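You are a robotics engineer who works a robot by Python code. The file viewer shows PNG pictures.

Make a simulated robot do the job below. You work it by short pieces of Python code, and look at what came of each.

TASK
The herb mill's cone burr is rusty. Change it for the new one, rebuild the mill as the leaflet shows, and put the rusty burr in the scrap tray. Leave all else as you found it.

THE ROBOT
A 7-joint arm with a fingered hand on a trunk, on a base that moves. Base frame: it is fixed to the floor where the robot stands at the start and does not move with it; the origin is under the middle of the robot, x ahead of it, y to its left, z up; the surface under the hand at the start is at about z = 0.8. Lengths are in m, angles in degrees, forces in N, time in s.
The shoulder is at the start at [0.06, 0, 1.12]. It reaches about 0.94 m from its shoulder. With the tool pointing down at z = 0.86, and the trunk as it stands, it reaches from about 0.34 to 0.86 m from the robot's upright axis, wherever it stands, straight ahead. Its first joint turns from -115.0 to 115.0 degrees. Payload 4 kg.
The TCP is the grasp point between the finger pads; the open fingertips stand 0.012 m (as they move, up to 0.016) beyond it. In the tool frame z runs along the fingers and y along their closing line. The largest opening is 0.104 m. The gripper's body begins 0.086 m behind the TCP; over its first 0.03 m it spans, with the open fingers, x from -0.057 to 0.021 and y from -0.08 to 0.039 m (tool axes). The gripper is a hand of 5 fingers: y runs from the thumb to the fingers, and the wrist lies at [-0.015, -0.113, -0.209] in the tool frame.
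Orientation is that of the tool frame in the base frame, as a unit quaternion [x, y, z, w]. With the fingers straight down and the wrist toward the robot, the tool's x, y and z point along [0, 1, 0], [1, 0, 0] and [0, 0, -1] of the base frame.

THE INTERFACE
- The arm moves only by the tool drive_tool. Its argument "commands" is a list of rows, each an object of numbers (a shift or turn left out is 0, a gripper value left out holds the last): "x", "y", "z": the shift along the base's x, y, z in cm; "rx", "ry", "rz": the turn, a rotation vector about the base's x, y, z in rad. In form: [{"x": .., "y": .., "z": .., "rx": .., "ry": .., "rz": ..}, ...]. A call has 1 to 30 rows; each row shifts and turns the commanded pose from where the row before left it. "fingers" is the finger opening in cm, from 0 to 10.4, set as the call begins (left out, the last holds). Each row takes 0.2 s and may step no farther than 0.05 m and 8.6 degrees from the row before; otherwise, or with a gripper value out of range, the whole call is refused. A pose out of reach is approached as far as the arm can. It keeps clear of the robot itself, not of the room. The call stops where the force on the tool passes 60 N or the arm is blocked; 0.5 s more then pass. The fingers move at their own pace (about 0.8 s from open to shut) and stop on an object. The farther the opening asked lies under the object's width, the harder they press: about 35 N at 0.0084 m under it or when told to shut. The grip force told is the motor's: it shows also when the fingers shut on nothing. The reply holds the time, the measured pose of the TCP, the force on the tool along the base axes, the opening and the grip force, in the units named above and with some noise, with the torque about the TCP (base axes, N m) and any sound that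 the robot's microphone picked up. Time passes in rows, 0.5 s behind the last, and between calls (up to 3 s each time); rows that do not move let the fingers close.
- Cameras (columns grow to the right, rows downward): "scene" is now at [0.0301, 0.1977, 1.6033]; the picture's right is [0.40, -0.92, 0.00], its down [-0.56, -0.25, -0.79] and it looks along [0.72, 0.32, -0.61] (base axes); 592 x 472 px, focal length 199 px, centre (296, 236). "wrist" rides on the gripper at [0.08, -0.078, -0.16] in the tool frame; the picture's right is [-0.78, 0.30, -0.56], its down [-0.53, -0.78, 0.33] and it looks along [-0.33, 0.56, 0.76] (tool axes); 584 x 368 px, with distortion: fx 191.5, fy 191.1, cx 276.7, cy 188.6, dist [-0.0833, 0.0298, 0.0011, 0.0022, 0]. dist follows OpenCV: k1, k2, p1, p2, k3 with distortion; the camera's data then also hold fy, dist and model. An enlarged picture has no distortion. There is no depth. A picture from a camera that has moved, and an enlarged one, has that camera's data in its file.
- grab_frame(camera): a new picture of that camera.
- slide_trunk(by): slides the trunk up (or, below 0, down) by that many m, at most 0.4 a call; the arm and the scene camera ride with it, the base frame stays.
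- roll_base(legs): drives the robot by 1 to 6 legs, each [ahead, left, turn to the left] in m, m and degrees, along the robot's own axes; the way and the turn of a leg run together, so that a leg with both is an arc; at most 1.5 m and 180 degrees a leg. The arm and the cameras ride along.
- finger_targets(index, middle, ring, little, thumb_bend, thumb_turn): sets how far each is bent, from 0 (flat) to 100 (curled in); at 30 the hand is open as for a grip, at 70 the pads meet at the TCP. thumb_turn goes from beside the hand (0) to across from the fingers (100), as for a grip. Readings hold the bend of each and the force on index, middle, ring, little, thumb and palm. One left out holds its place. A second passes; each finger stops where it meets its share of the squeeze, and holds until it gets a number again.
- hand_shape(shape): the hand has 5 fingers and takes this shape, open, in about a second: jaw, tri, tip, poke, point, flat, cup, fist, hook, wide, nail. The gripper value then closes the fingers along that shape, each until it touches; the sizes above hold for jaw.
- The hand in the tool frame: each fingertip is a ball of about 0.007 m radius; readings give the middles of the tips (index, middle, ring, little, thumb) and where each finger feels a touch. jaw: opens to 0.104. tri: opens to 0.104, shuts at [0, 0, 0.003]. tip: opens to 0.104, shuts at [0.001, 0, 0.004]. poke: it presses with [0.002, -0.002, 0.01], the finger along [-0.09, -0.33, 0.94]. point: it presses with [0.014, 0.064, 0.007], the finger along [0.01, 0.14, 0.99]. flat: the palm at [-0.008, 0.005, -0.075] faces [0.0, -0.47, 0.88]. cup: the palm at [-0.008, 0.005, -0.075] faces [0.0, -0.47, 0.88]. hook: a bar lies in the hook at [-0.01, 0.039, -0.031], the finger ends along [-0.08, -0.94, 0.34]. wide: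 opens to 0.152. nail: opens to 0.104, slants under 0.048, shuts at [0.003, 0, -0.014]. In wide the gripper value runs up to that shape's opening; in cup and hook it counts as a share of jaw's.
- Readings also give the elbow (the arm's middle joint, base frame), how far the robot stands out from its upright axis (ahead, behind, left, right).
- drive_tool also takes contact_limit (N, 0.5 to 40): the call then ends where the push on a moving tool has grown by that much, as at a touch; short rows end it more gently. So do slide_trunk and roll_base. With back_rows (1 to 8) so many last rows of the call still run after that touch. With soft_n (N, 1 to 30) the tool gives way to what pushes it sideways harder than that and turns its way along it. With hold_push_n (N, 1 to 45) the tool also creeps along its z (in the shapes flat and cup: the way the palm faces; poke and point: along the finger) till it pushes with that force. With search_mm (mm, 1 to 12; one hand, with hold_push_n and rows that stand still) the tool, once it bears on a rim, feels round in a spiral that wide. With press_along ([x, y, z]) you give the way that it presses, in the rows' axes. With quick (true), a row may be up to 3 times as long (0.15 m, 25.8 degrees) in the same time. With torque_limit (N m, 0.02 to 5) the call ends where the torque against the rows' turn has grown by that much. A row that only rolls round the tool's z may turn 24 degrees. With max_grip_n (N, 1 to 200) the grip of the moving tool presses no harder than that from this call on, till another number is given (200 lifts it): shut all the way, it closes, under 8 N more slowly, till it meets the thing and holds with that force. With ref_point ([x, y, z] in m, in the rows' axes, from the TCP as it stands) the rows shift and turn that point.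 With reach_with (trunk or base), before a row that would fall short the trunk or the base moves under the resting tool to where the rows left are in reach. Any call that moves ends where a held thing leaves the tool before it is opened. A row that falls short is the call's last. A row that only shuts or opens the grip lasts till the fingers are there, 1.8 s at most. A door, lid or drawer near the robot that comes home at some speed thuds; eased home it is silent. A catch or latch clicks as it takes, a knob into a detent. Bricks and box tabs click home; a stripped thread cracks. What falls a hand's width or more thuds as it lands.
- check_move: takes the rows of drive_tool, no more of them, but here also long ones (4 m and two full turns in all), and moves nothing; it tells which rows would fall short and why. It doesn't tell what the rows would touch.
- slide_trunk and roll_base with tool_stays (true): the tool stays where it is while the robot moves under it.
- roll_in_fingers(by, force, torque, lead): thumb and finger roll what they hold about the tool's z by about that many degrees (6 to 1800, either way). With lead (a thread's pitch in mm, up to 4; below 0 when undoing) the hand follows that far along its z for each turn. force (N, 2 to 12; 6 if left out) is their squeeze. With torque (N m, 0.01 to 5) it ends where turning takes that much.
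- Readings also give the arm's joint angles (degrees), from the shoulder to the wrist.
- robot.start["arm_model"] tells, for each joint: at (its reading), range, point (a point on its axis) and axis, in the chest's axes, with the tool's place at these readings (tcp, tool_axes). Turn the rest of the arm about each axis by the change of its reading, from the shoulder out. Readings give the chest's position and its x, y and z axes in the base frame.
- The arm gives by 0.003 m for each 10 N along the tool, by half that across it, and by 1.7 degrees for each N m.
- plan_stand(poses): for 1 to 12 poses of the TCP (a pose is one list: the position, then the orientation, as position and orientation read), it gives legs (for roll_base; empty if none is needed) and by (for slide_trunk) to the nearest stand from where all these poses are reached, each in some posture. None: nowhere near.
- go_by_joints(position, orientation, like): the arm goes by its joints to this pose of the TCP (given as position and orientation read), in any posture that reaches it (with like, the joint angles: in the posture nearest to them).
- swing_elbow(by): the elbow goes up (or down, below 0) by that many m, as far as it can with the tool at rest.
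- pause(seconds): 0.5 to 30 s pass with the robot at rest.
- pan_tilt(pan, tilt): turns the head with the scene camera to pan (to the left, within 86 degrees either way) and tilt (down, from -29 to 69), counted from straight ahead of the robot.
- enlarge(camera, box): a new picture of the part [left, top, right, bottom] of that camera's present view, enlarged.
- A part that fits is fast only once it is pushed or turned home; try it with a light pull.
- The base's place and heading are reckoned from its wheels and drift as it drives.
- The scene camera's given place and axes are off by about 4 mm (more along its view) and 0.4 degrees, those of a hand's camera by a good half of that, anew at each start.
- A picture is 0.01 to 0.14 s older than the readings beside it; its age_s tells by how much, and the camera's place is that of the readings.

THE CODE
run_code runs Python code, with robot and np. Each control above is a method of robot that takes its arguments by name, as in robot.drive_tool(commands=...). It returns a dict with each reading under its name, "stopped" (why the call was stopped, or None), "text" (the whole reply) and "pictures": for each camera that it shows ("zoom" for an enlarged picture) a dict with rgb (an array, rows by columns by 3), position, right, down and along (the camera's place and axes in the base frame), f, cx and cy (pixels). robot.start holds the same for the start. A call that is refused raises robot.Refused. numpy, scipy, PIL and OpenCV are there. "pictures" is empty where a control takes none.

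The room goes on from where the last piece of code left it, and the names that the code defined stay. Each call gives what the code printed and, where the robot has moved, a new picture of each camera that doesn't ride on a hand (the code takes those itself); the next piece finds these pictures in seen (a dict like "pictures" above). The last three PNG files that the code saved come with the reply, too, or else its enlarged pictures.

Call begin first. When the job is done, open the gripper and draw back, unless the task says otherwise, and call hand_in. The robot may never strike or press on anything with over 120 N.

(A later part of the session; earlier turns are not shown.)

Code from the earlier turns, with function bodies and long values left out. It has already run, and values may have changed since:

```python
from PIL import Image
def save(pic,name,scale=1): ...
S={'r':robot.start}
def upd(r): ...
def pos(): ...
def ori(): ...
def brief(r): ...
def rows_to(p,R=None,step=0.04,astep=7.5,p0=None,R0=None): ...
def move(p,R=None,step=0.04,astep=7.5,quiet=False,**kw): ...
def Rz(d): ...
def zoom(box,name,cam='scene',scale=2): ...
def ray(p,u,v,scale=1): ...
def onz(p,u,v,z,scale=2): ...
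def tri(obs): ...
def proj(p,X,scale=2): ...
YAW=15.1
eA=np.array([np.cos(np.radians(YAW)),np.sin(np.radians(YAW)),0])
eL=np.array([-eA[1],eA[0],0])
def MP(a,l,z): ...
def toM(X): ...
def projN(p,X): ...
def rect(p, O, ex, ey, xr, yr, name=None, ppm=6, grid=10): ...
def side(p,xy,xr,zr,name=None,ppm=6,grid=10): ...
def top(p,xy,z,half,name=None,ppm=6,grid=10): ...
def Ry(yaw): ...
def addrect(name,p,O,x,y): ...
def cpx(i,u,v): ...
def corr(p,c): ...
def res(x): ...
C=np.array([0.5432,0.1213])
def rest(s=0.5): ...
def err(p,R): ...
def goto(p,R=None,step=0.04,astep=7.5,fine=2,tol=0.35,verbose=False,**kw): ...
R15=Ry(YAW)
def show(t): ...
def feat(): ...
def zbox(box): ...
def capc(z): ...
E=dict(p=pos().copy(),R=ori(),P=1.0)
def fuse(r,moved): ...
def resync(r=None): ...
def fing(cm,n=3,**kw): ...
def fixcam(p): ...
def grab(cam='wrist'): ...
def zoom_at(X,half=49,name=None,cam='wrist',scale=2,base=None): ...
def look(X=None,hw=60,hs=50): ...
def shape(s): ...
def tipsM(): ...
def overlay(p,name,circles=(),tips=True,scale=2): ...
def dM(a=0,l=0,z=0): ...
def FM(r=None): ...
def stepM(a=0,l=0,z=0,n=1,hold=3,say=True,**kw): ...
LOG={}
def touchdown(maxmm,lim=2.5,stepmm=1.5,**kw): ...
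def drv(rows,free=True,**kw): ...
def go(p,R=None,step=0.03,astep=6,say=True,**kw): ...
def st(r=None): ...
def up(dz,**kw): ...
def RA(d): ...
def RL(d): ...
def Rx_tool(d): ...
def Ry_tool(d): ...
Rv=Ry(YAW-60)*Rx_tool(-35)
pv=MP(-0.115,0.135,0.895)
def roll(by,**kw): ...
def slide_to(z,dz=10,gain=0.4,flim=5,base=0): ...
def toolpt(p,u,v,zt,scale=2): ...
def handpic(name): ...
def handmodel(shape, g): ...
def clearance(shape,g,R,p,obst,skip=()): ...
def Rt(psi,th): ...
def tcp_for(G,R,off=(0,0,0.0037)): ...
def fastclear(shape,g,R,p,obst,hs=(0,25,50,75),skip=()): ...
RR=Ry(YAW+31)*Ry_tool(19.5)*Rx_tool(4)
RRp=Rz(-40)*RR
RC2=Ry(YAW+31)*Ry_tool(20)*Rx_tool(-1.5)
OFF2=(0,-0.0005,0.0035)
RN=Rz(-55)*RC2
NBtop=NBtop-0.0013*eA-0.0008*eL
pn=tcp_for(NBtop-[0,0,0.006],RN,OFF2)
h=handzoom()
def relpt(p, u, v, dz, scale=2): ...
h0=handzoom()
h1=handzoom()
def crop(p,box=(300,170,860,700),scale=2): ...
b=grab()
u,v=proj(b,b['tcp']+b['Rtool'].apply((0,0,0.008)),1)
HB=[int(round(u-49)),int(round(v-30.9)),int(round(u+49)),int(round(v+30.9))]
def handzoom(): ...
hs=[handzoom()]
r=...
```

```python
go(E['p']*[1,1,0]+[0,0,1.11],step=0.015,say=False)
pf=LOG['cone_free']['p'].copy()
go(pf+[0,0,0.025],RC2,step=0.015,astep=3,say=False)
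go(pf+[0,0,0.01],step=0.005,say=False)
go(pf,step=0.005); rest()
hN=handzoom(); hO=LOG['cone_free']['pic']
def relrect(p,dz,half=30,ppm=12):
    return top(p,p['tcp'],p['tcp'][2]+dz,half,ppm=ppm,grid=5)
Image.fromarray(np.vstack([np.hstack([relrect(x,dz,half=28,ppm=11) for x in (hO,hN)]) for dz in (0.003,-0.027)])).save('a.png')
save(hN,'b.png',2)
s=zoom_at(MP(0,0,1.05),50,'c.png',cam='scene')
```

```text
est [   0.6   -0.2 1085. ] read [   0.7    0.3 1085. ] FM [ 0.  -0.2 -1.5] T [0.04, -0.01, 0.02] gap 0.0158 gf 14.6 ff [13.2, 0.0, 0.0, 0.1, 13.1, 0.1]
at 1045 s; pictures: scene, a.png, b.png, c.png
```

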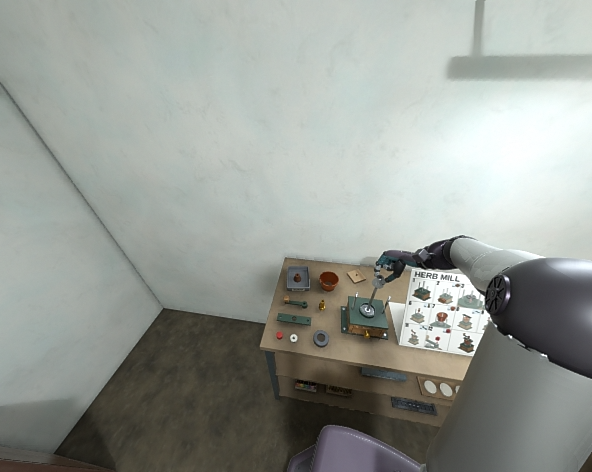

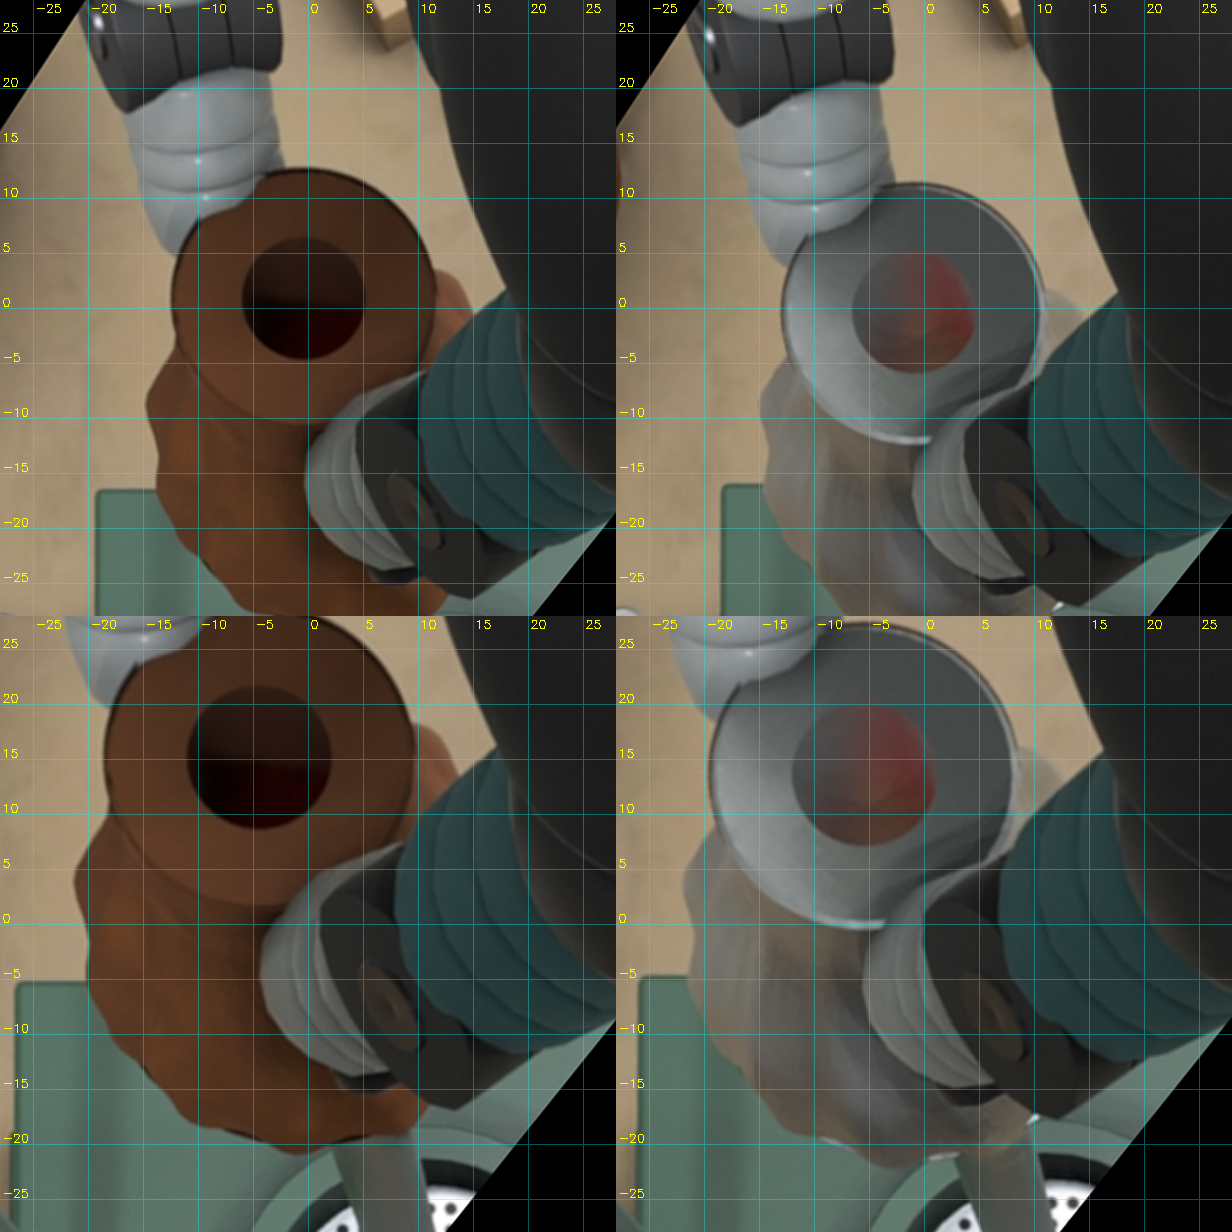

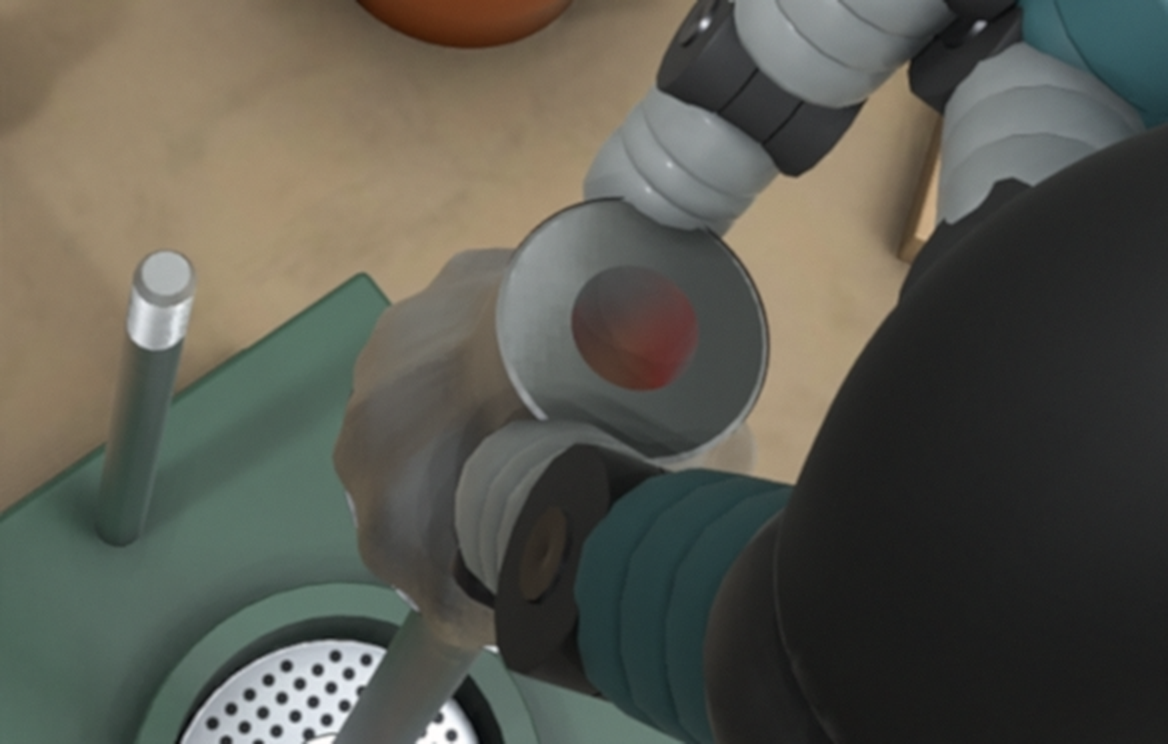

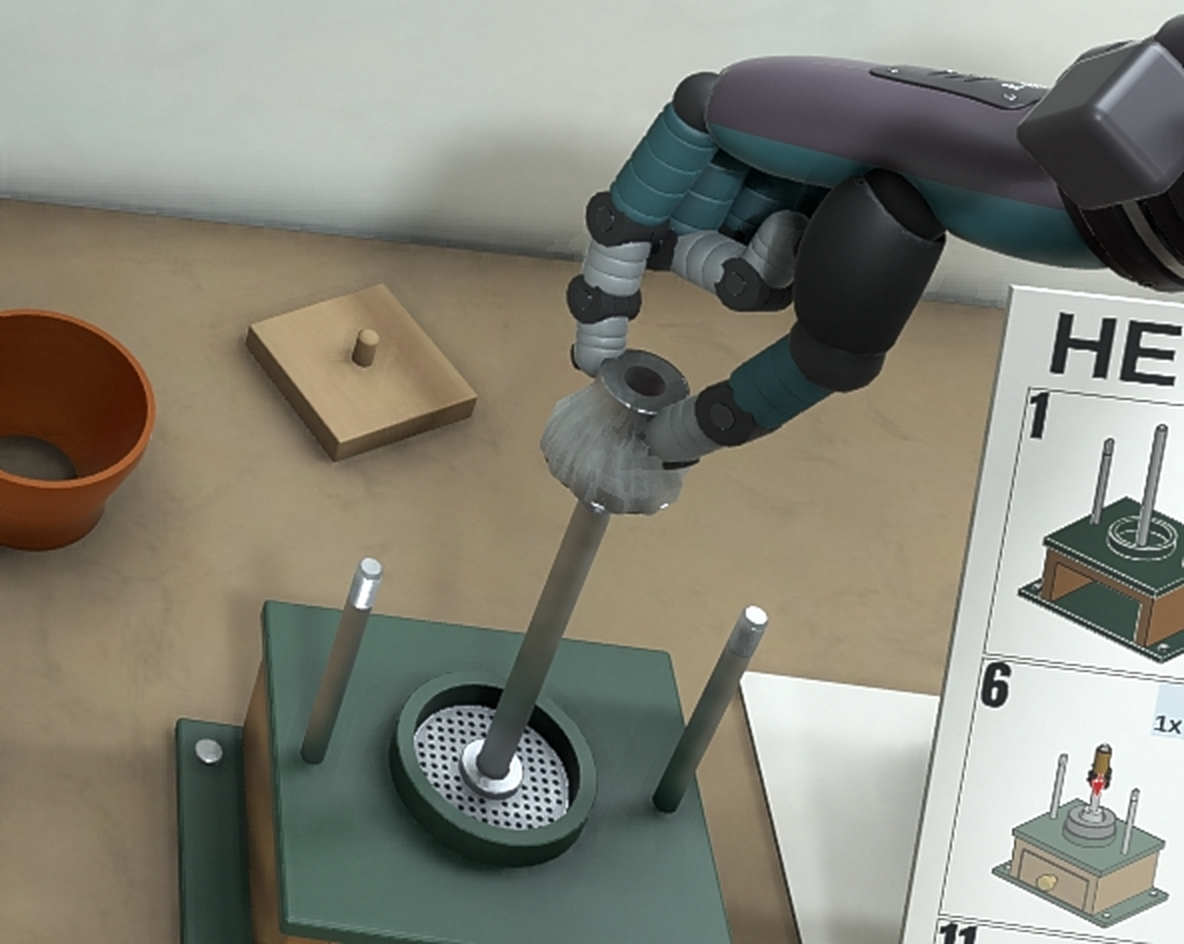

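```python
stepM(a=1.4,l=-1.2,z=-12,n=4)
for i in range(6):
    r=stepM(z=-2.5,n=3,contact_limit=2.0)
    if r['stopped'] or FM()[2]>0: break
hN=handzoom(); save(hN,'a.png',2)
s=zoom_at(MP(0,0,1.05),50,'b.png',cam='scene')
```

```text
est [   2.    -1.4 1073. ] read [   0.8   -2.2 1074. ] FM [-0.3  0.2 -1.6] T [0.0, 0.03, -0.01] gap 0.0158 ff [13.1, 0.0, 0.0, 0.1, 13.1, 0.0]  []
est [   2.    -1.4 1070.5] read [   2.1   -2.  1070.5] FM [ 0.  -0.  -1.3] T [0.0, 0.02, 0.01] gap 0.0158 ff [13.1, 0.1, 0.1, 0.0, 13.1, 0.0]  []
est [   2.    -1.4 1068. ] read [   1.1   -2.  1068.7] FM [-0.1 -0.1 -1.3] T [0.0, -0.01, -0.03] gap 0.0158 ff [13.1, 0.0, 0.1, 0.0, 13.1, 0.0]  []
est [   2.    -1.4 1065.5] read [   1.5   -2.1 1066.1] FM [ 0.1  0.  -1.2] T [-0.02, -0.01, -0.01] gap 0.0158 ff [13.1, 0.0, 0.0, 0.1, 13.2, 0.0]  []
est [   2.    -1.4 1063. ] read [   1.4   -0.6 1064. ] FM [ 0.1  0.  -1.1] T [-0.02, 0.02, 0.0] gap 0.0158 ff [13.2, 0.0, 0.0, 0.0, 13.1, 0.0]  []
est [   2.    -1.4 1060.5] read [   2.    -0.9 1061.2] FM [-0.2 -0.2 -1.4] T [-0.01, 0.01, -0.02] gap 0.0158 ff [12.9, 0.1, 0.0, 0.1, 12.8, 0.1]  []
est [   2.    -1.4 1058. ] read [   1.1   -2.1 1060.3] FM [-0.3 -0.1 -1.3] T [0.02, 0.02, -0.01] gap 0.0156 ff [12.9, 0.0, 0.0, 0.0, 12.8, 0.0]  []
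at 1054 s; pictures: scene, a.png, b.png
```

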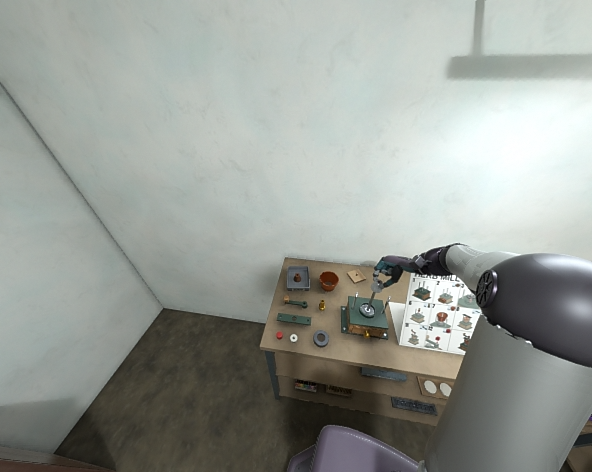

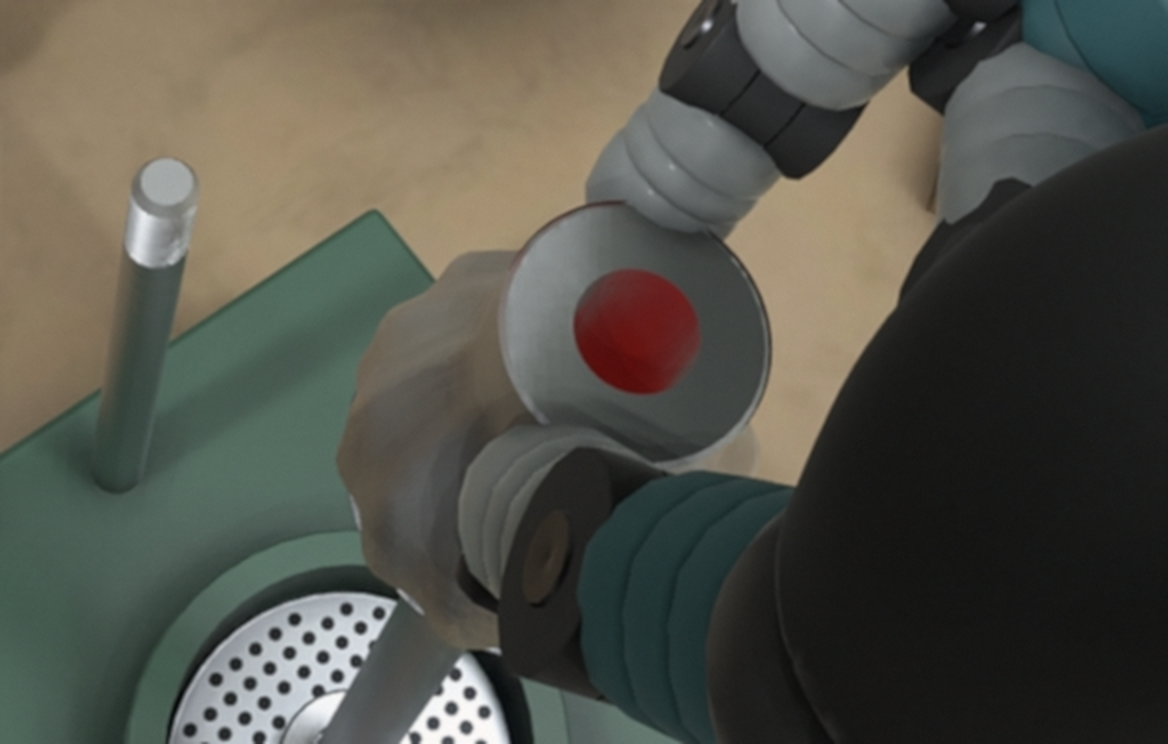

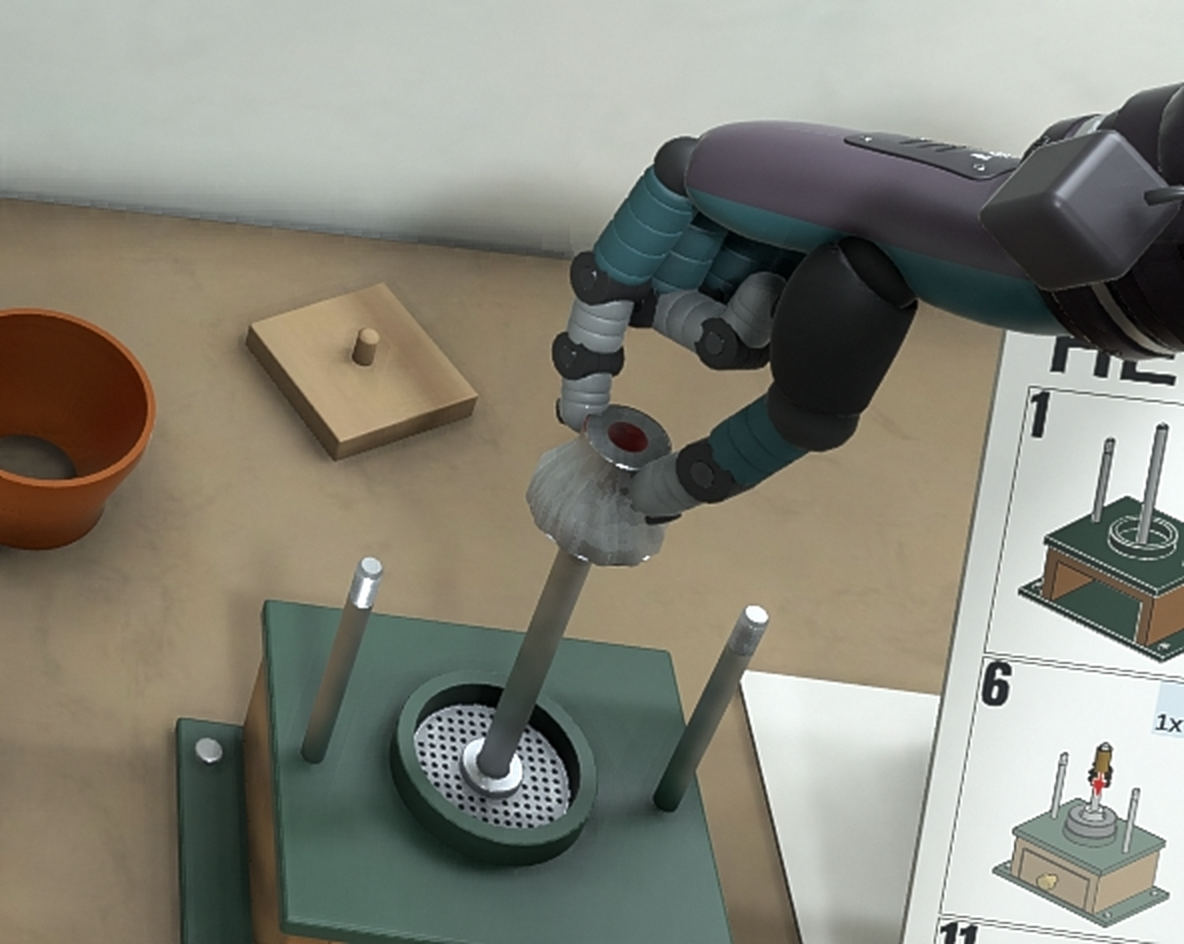

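```python
def slide_to(z,dz=10,gain=0.4,flim=3,base=0,lim=4):
    while abs(E['p'][2]-z)>1e-4:
        f=FM(); c=np.clip(np.where(abs(f[:2])>0.5,f[:2]*gain,0),-0.7,0.7)
        d=np.clip((z-E['p'][2])*1000,-dz,dz)
        r=stepM(a=c[0],l=c[1],z=d,n=max(2,int(abs(d)/3)),hold=4,contact_limit=lim)
        if r['stopped'] or abs(FM()[2]-base)>flim: print('halt'); return False
    return True
ok=slide_to(1.03,dz=7,base=-1.3) and slide_to(0.934,dz=16,base=-1.3)
if ok:
    r=touchdown(14,lim=3,stepmm=1); rest(); st()
hN=handzoom(); save(hN,'a.png',2)
s=zoom_at(MP(0,0,0.95),50,'b.png',cam='scene')
```

```text
est [   2.    -1.4 1051. ] read [   1.7   -1.4 1051.7] FM [-0.1 -0.1 -1.2] T [0.01, -0.01, -0.02] gap 0.0156 ff [12.8, 0.0, 0.1, 0.1, 12.9, 0.0]  []
est [   2.    -1.4 1044. ] read [   1.1   -2.2 1044.6] FM [ 0.3  0.4 -1. ] T [0.0, 0.01, 0.0] gap 0.0156 ff [13.2, 0.1, 0.1, 0.1, 12.4, 0.0]  []
est [   2.    -1.4 1037. ] read [   2.8   -2.2 1036.6] FM [-0.9  1.3 -0.3] T [-0.01, 0.02, -0.01] gap 0.0156 ff [12.7, 0.0, 0.1, 0.0, 13.3, 0.1]  []
est [   1.6   -0.9 1030. ] read [   0.3   -1.9 1030.2] FM [-0.1  0.2 -1.5] T [-0.03, -0.05, -0.01] gap 0.0156 ff [13.0, 0.1, 0.0, 0.0, 12.9, 0.0]  []
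est [   1.6   -0.9 1014. ] read [   2.3   -2.3 1014.4] FM [-0.3  0.3 -1. ] T [0.0, -0.01, 0.05] gap 0.0153 ff [13.1, 0.1, 0.1, 0.1, 13.1, 0.1]  []
est [  1.6  -0.9 998. ] read [  2.3  -1.1 997.9] FM [ 0.1 -0.1 -1.1] T [0.0, -0.02, -0.02] gap 0.0153 ff [13.1, 0.0, 0.0, 0.1, 13.1, 0.0]  []
est [  1.6  -0.9 982. ] read [  1.2  -0.7 982.5] FM [ 0.1 -0.3 -1.4] T [0.03, 0.03, 0.0] gap 0.0153 ff [13.2, 0.0, 0.0, 0.0, 13.4, 0.0]  []
est [  1.6  -0.9 966. ] read [  2.5  -1.8 966.2] FM [-0.1 -0.1 -1.4] T [-0.02, -0.01, -0.04] gap 0.0153 ff [13.2, 0.0, 0.1, 0.0, 13.2, 0.0]  []
est [  1.6  -0.9 950. ] read [  2.3  -2.  952.2] FM [-1.5 -0.  -0.9] T [0.02, 0.01, 0.01] gap 0.0157 ff [12.1, 0.0, 0.0, 0.0, 13.6, 0.0]  []
est [  1.   -0.9 934. ] read [  2.8  -2.1 934.7] FM [-0.1  0.  -1.4] T [0.02, -0.02, 0.0] gap 0.0157 ff [13.3, 0.1, 0.1, 0.0, 13.5, 0.0]  []
est [  1.   -0.9 925.4] read [  1.7  -2.3 925.4] FM [0.6 0.4 0.4] T [0.02, -0.01, -0.03] gap 0.0158 gf 13.7 ff [14.0, 0.0, 0.1, 0.1, 13.4, 0.1] ['stopped in row 12: the force on the tool changed by as much as was asked; the commanded pose now lies on the r']
est [  1.   -0.9 925.4] read [  1.4  -2.8 925.4] FM [0.2 0.2 0.2] T [-0.01, -0.02, 0.02] gap 0.0159 gf 13.7 ff [13.5, 0.0, 0.0, 0.0, 13.1, 0.0]
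at 1076 s; pictures: scene, a.png, b.png
```

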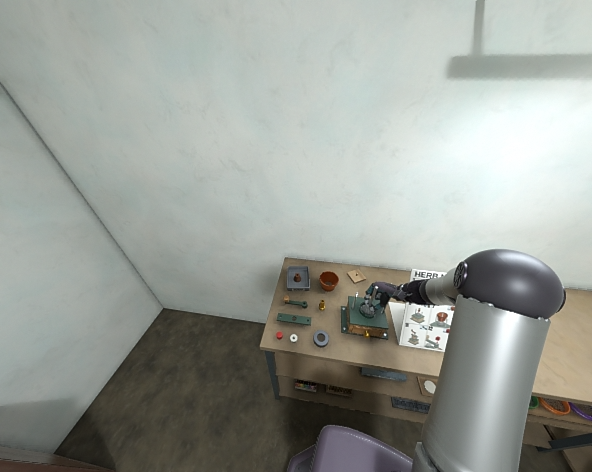

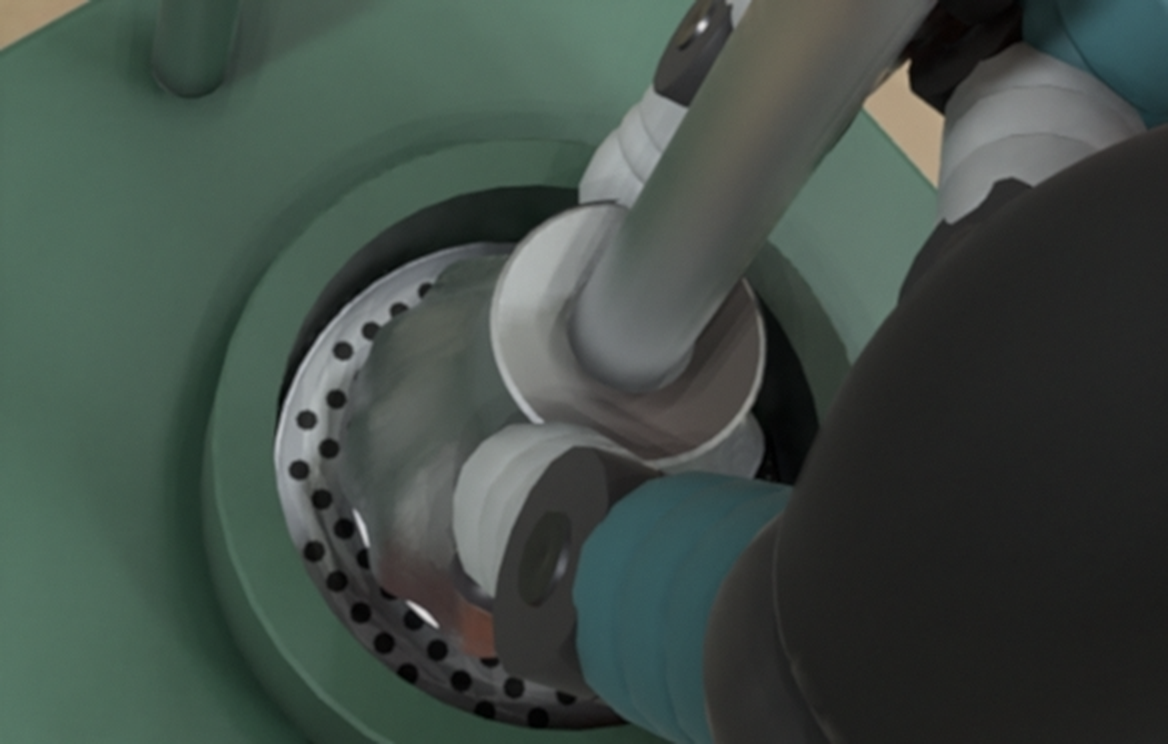

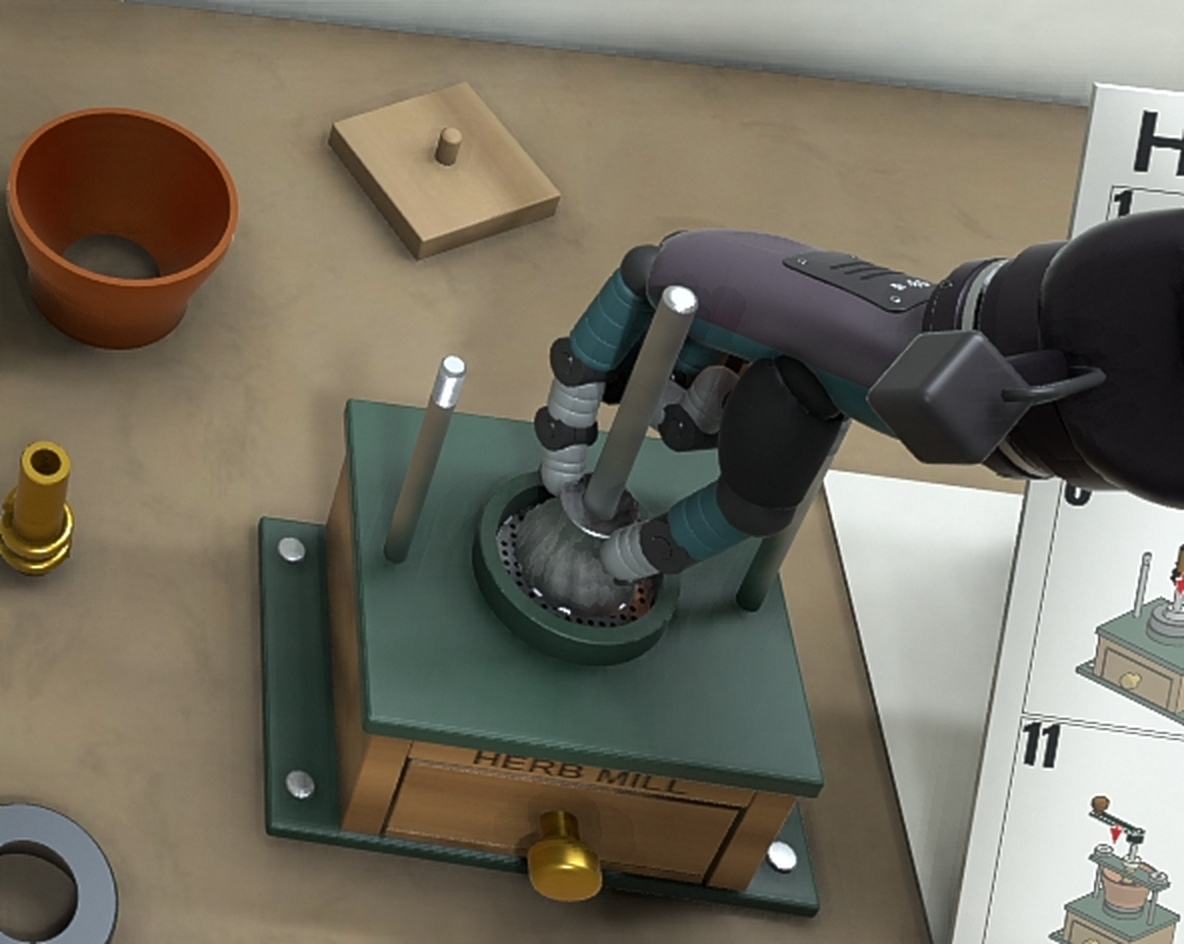

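```python
fing(3.8,4); st()
go(tcp_for(MP(0,0,1.075),RC2,OFF2),RC2,step=0.008,contact_limit=3)
go(MP(-0.05,0.08,1.11),R15,say=False)
shape('tri'); fing(4,2)
go(MP(-0.115,0.135,1.09),Rv,say=False); go(pv); rest()
zS4=zoom_at(MP(0,0,0.92),49)
Image.fromarray(np.hstack([side(z,C,(-40,40),(870,950),ppm=8,grid=5) for z in (LOG['side_cone_old'],zS4)])).save('a.png')
go(MP(-0.115,0.135,1.0),say=False)
Rv3=Ry(YAW-40)*Rx_tool(-20)
go(MP(-0.14,0.06,0.95),Rv3); rest()
zr1=zoom_at(MP(-0.10,0.168,0.82),49); top(zr1,MP(-0.10,0.168,0),0.8205,45,'b.png',ppm=10,grid=5)
print(toM(zr1['position']),toM(LOG['ring_pic']['position']))
```

```text
est [  1.   -0.9 925.4] read [  1.3  -2.7 925.3] FM [0.2 0.1 0.3] T [0.0, 0.01, -0.04] gap 0.0375 gf 0.0 ff [0.0, 0.1, 0.1, 0.0, 0.0, 0.1] 
est [   2.1   -0.9 1077.6] read [   3.7   -0.9 1076.7] FM [-0.6  0.3  0.2] T [-0.01, -0.01, 0.0] gap 0.0375 gf 0.2 ff [0.0, 0.1, 0.1, 0.1, 0.1, 0.0] 
est [-115.4  135.   895.2] read [-116.4  135.   895.8] FM [-0.1  0.  -0.6] T [0.03, -0.01, -0.01] gap 0.04 gf 0.0 ff [0.1, 0.0, 0.0, 0.1, 0.0, 0.1] 
est [-140.3   59.9  949.8] read [-141.2   59.7  949. ] FM [-0.1  0.3 -0.4] T [-0.02, -0.01, 0.0] gap 0.04 gf 0.0 ff [0.1, 0.0, 0.0, 0.1, 0.0, 0.1] 
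[-0.1867  0.204   1.074 ] [-0.1617  0.1987  1.0729]
at 1099 s; pictures: scene, a.png, b.png
```

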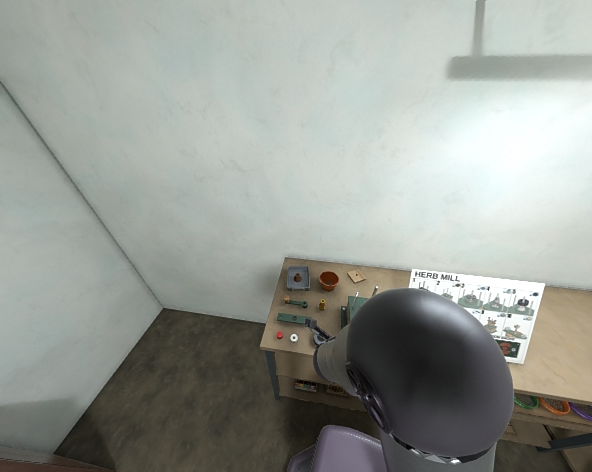

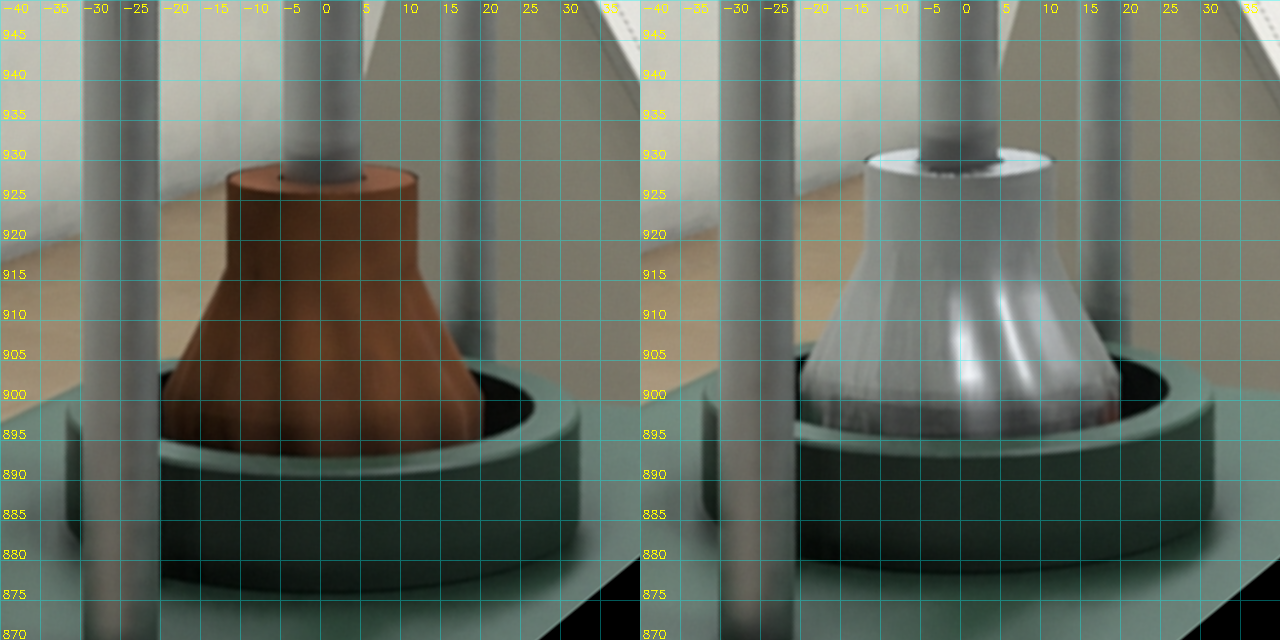

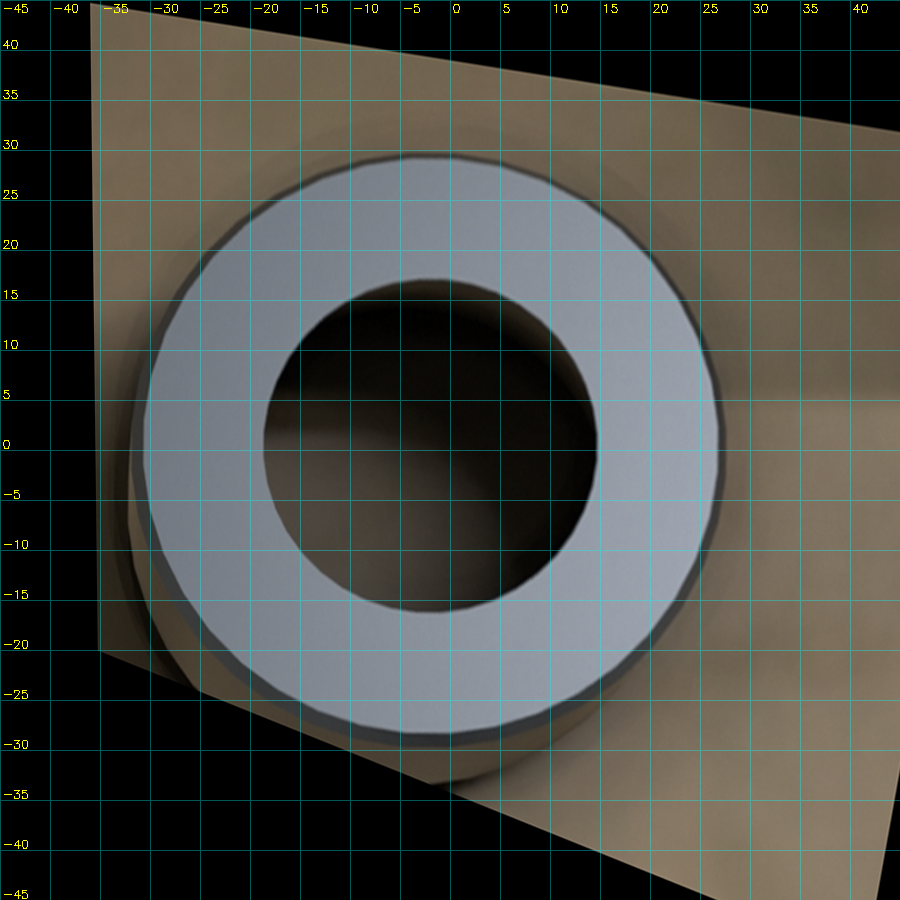

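```python
go(MP(-0.12,0.12,1.02),Rv3,say=False)
fing(7.6,2)
pr=tcp_for(MP(-0.0998,0.1692,0.8132),RRp)
go(pr+[0,0,0.12],RRp,say=False); go(pr+[0,0,0.06],say=False,step=0.02); go(pr+[0,0,0.03],step=0.01,say=False)
r=go(pr,step=0.004,contact_limit=3); rest(); st(); print(tipsM())
w=zoom_at(E['p'],70); top(w,MP(-0.0998,0.1692,0),0.8205,45,'a.png',ppm=10,grid=5)
print(toM(w['tcp'])*1000)
pO=LOG['ring_take']['pic']; top(pO,C,0.918,45,'b.png',ppm=10,grid=5); print(toM(pO['tcp'])*1000)
```

```text
est [-99.7 167.9 819.2] read [-99.4 168.4 819.2] FM [ 0.5 -0.7  0.8] T [0.0, -0.06, 0.02] gap 0.0746 gf 0.1 ff [0.0, 0.8, 0.0, 0.0, 0.0, 0.0] ['stopped in row 8: the force on the tool changed by as much as was asked; the commanded pose now lies on the ro']
est [-99.7 167.9 819.2] read [-99.3 168.  819.3] FM [0.2 0.1 0.4] T [0.0, 0.02, 0.03] gap 0.075 gf 0.0 ff [0.0, 0.3, 0.0, 0.0, 0.0, 0.0] 
[[-53.7, 171.3, 816.3], [-55.8, 154.9, 809.7], [-109.5, 127.4, 862.7], [-112.0, 114.5, 865.1], [-145.4, 175.2, 819.7]]
[-99.4091 168.16   819.389 ]
[  1.386   -0.7118 914.7122]
at 1110 s; pictures: scene, a.png, b.png
```

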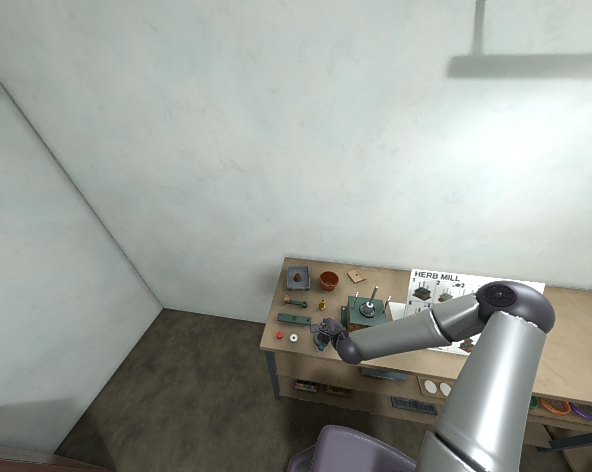

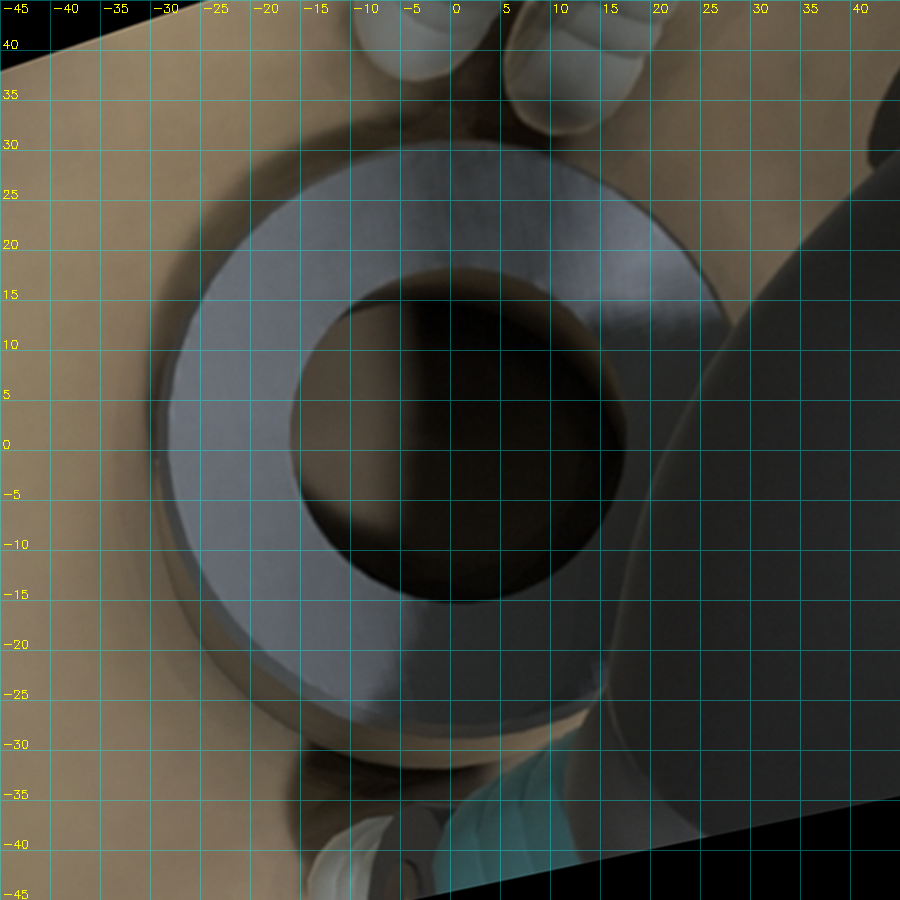

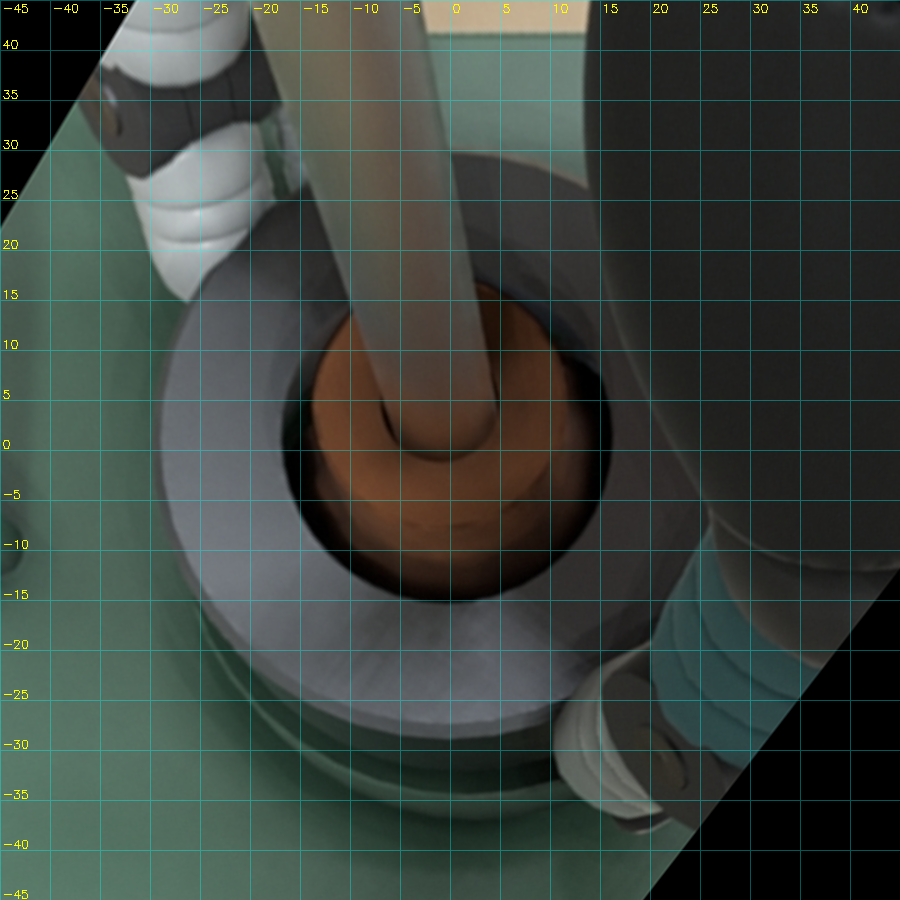

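```python
stepM(z=0.4,a=0.5)
r=fing(0,7,max_grip_n=14); st(); print(tipsM(),r.get('touch'))
for dz in [1,2,4,10]: stepM(z=dz,n=2)
go(E['p']*[1,1,0]+[0,0,1.10],step=0.015,say=False)
pO_=LOG['ring_take']['p']
go(pO_*[1,1,0]+[0,0,1.10],RR,step=0.015,astep=3,say=False)
go(pO_*[1,1,0]+[0,0,1.08],step=0.005,say=False)
go(pO_*[1,1,0]+[0,0,1.065],step=0.005); rest()
w=zoom_at(E['p'],70)
Image.fromarray(np.hstack([top(x,x['tcp'],x['tcp'][2]+0.004,36,ppm=9,grid=5) for x in (pO,w)])).save('a.png')
s=zoom_at(E['p'],45,'b.png',cam='scene')
```

```text
est [-99.2 167.9 819.6] read [-99.2 168.1 819.1] FM [ 0.1 -0.   0.1] T [0.01, 0.0, -0.02] gap 0.0751 ff [0.1, 0.1, 0.0, 0.0, 0.0, 0.0]  []
est [-99.2 167.9 819.6] read [-99.2 168.  819.1] FM [0.3 0.1 0.1] T [-0.03, 0.01, -0.02] gap 0.0505 gf 14.4 ff [7.5, 6.6, 0.1, 0.0, 13.2, 0.1] 
[[-66.3, 172.8, 816.5], [-68.7, 156.1, 810.6], [-106.4, 122.8, 872.3], [-109.6, 110.2, 874.5], [-133.0, 173.0, 818.9]] [[0.0081, 0.0272, 0.0043], [-0.0083, 0.0277, 0.0038], None, None, [0.0014, -0.029, 0.003]]
est [-99.2 167.9 820.6] read [-99.2 168.  819.1] FM [ 0.7 -0.1 -0.2] T [0.0, -0.03, 0.02] gap 0.0505 ff [7.5, 6.5, 0.0, 0.0, 13.3, 0.0]  []
est [-99.2 167.9 822.6] read [-99.7 168.2 820.5] FM [ 0.1 -0.1 -1.2] T [0.01, 0.0, 0.02] gap 0.0504 ff [7.3, 6.4, 0.0, 0.0, 13.5, 0.1]  []
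est [-99.2 167.9 826.6] read [-100.   170.1  826.3] FM [ 0.4 -0.1 -1.7] T [-0.02, 0.0, 0.0] gap 0.0504 ff [7.3, 6.4, 0.0, 0.1, 13.4, 0.0]  []
est [-99.2 167.9 836.6] read [-98.4 168.5 836. ] FM [ 0.   0.3 -1.8] T [-0.01, 0.03, 0.06] gap 0.0504 ff [7.3, 6.5, 0.0, 0.0, 13.4, 0.0]  []
est [   1.3   -0.6 1064.9] read [   1.8    0.  1064.7] FM [ 0.2 -0.1 -1.7] T [-0.02, 0.0, -0.05] gap 0.0495 gf 14.0 ff [7.3, 6.1, 0.1, 0.0, 12.9, 0.1]
at 1131 s; pictures: scene, a.png, b.png
```

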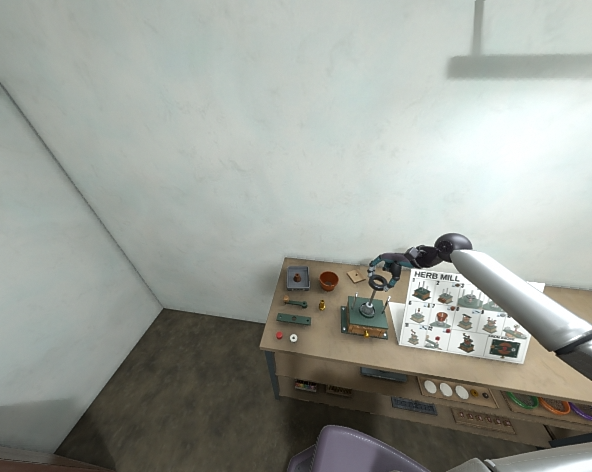

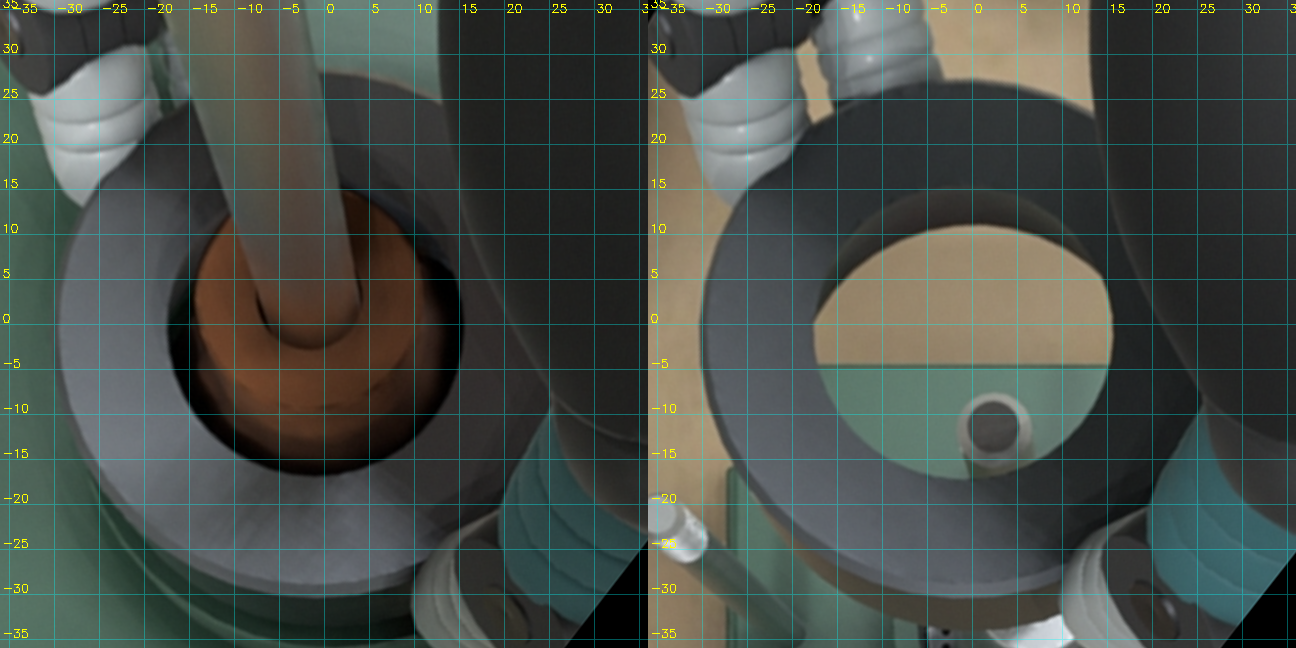

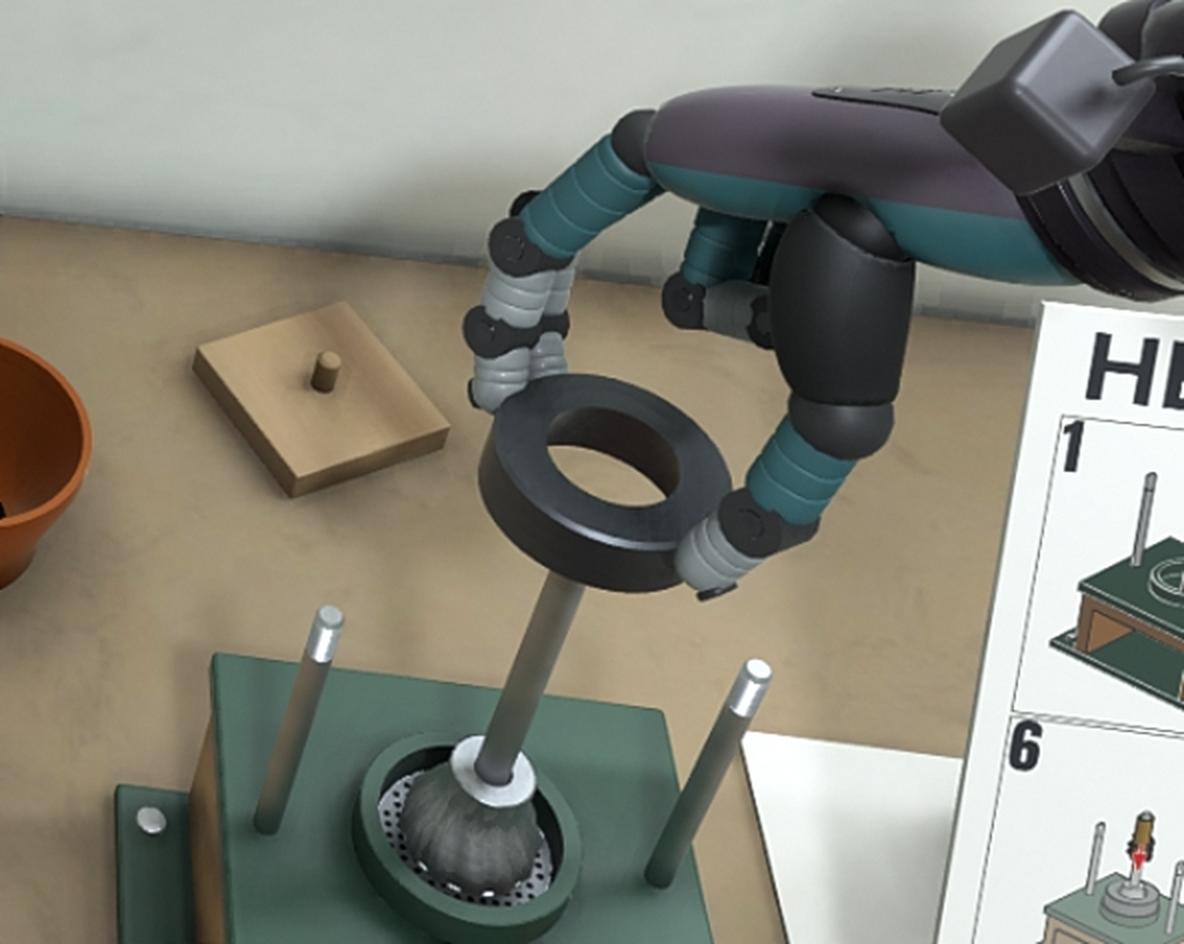

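```python
print(S['r']['joint angles'],S['r']['elbow'],toM(S['r']['elbow']))
r=upd(robot.swing_elbow(by=0.15)); st(); print(r['joint angles'],r['elbow'],toM(r['elbow']))
```

```text
[49.8, 69.1, 94.3, 90.5, -48.2, 61.8, -2.5] [0.2715, -0.2477, 1.2415] [-0.3584 -0.2855  1.2415]
est [   1.3   -0.6 1064.9] read [   2.2   -0.1 1064.4] FM [-0.4  0.  -1.7] T [-0.02, 0.0, -0.03] gap 0.0495 gf 14.5 ff [7.2, 6.0, 0.1, 0.0, 12.7, 0.0] 
[40.7, 39.4, 57.2, 90.5, 3.6, 49.5, -37.5] [0.23, -0.1452, 1.3902] [-0.3718 -0.1757  1.3902]
at 1133 s; pictures: scene
```

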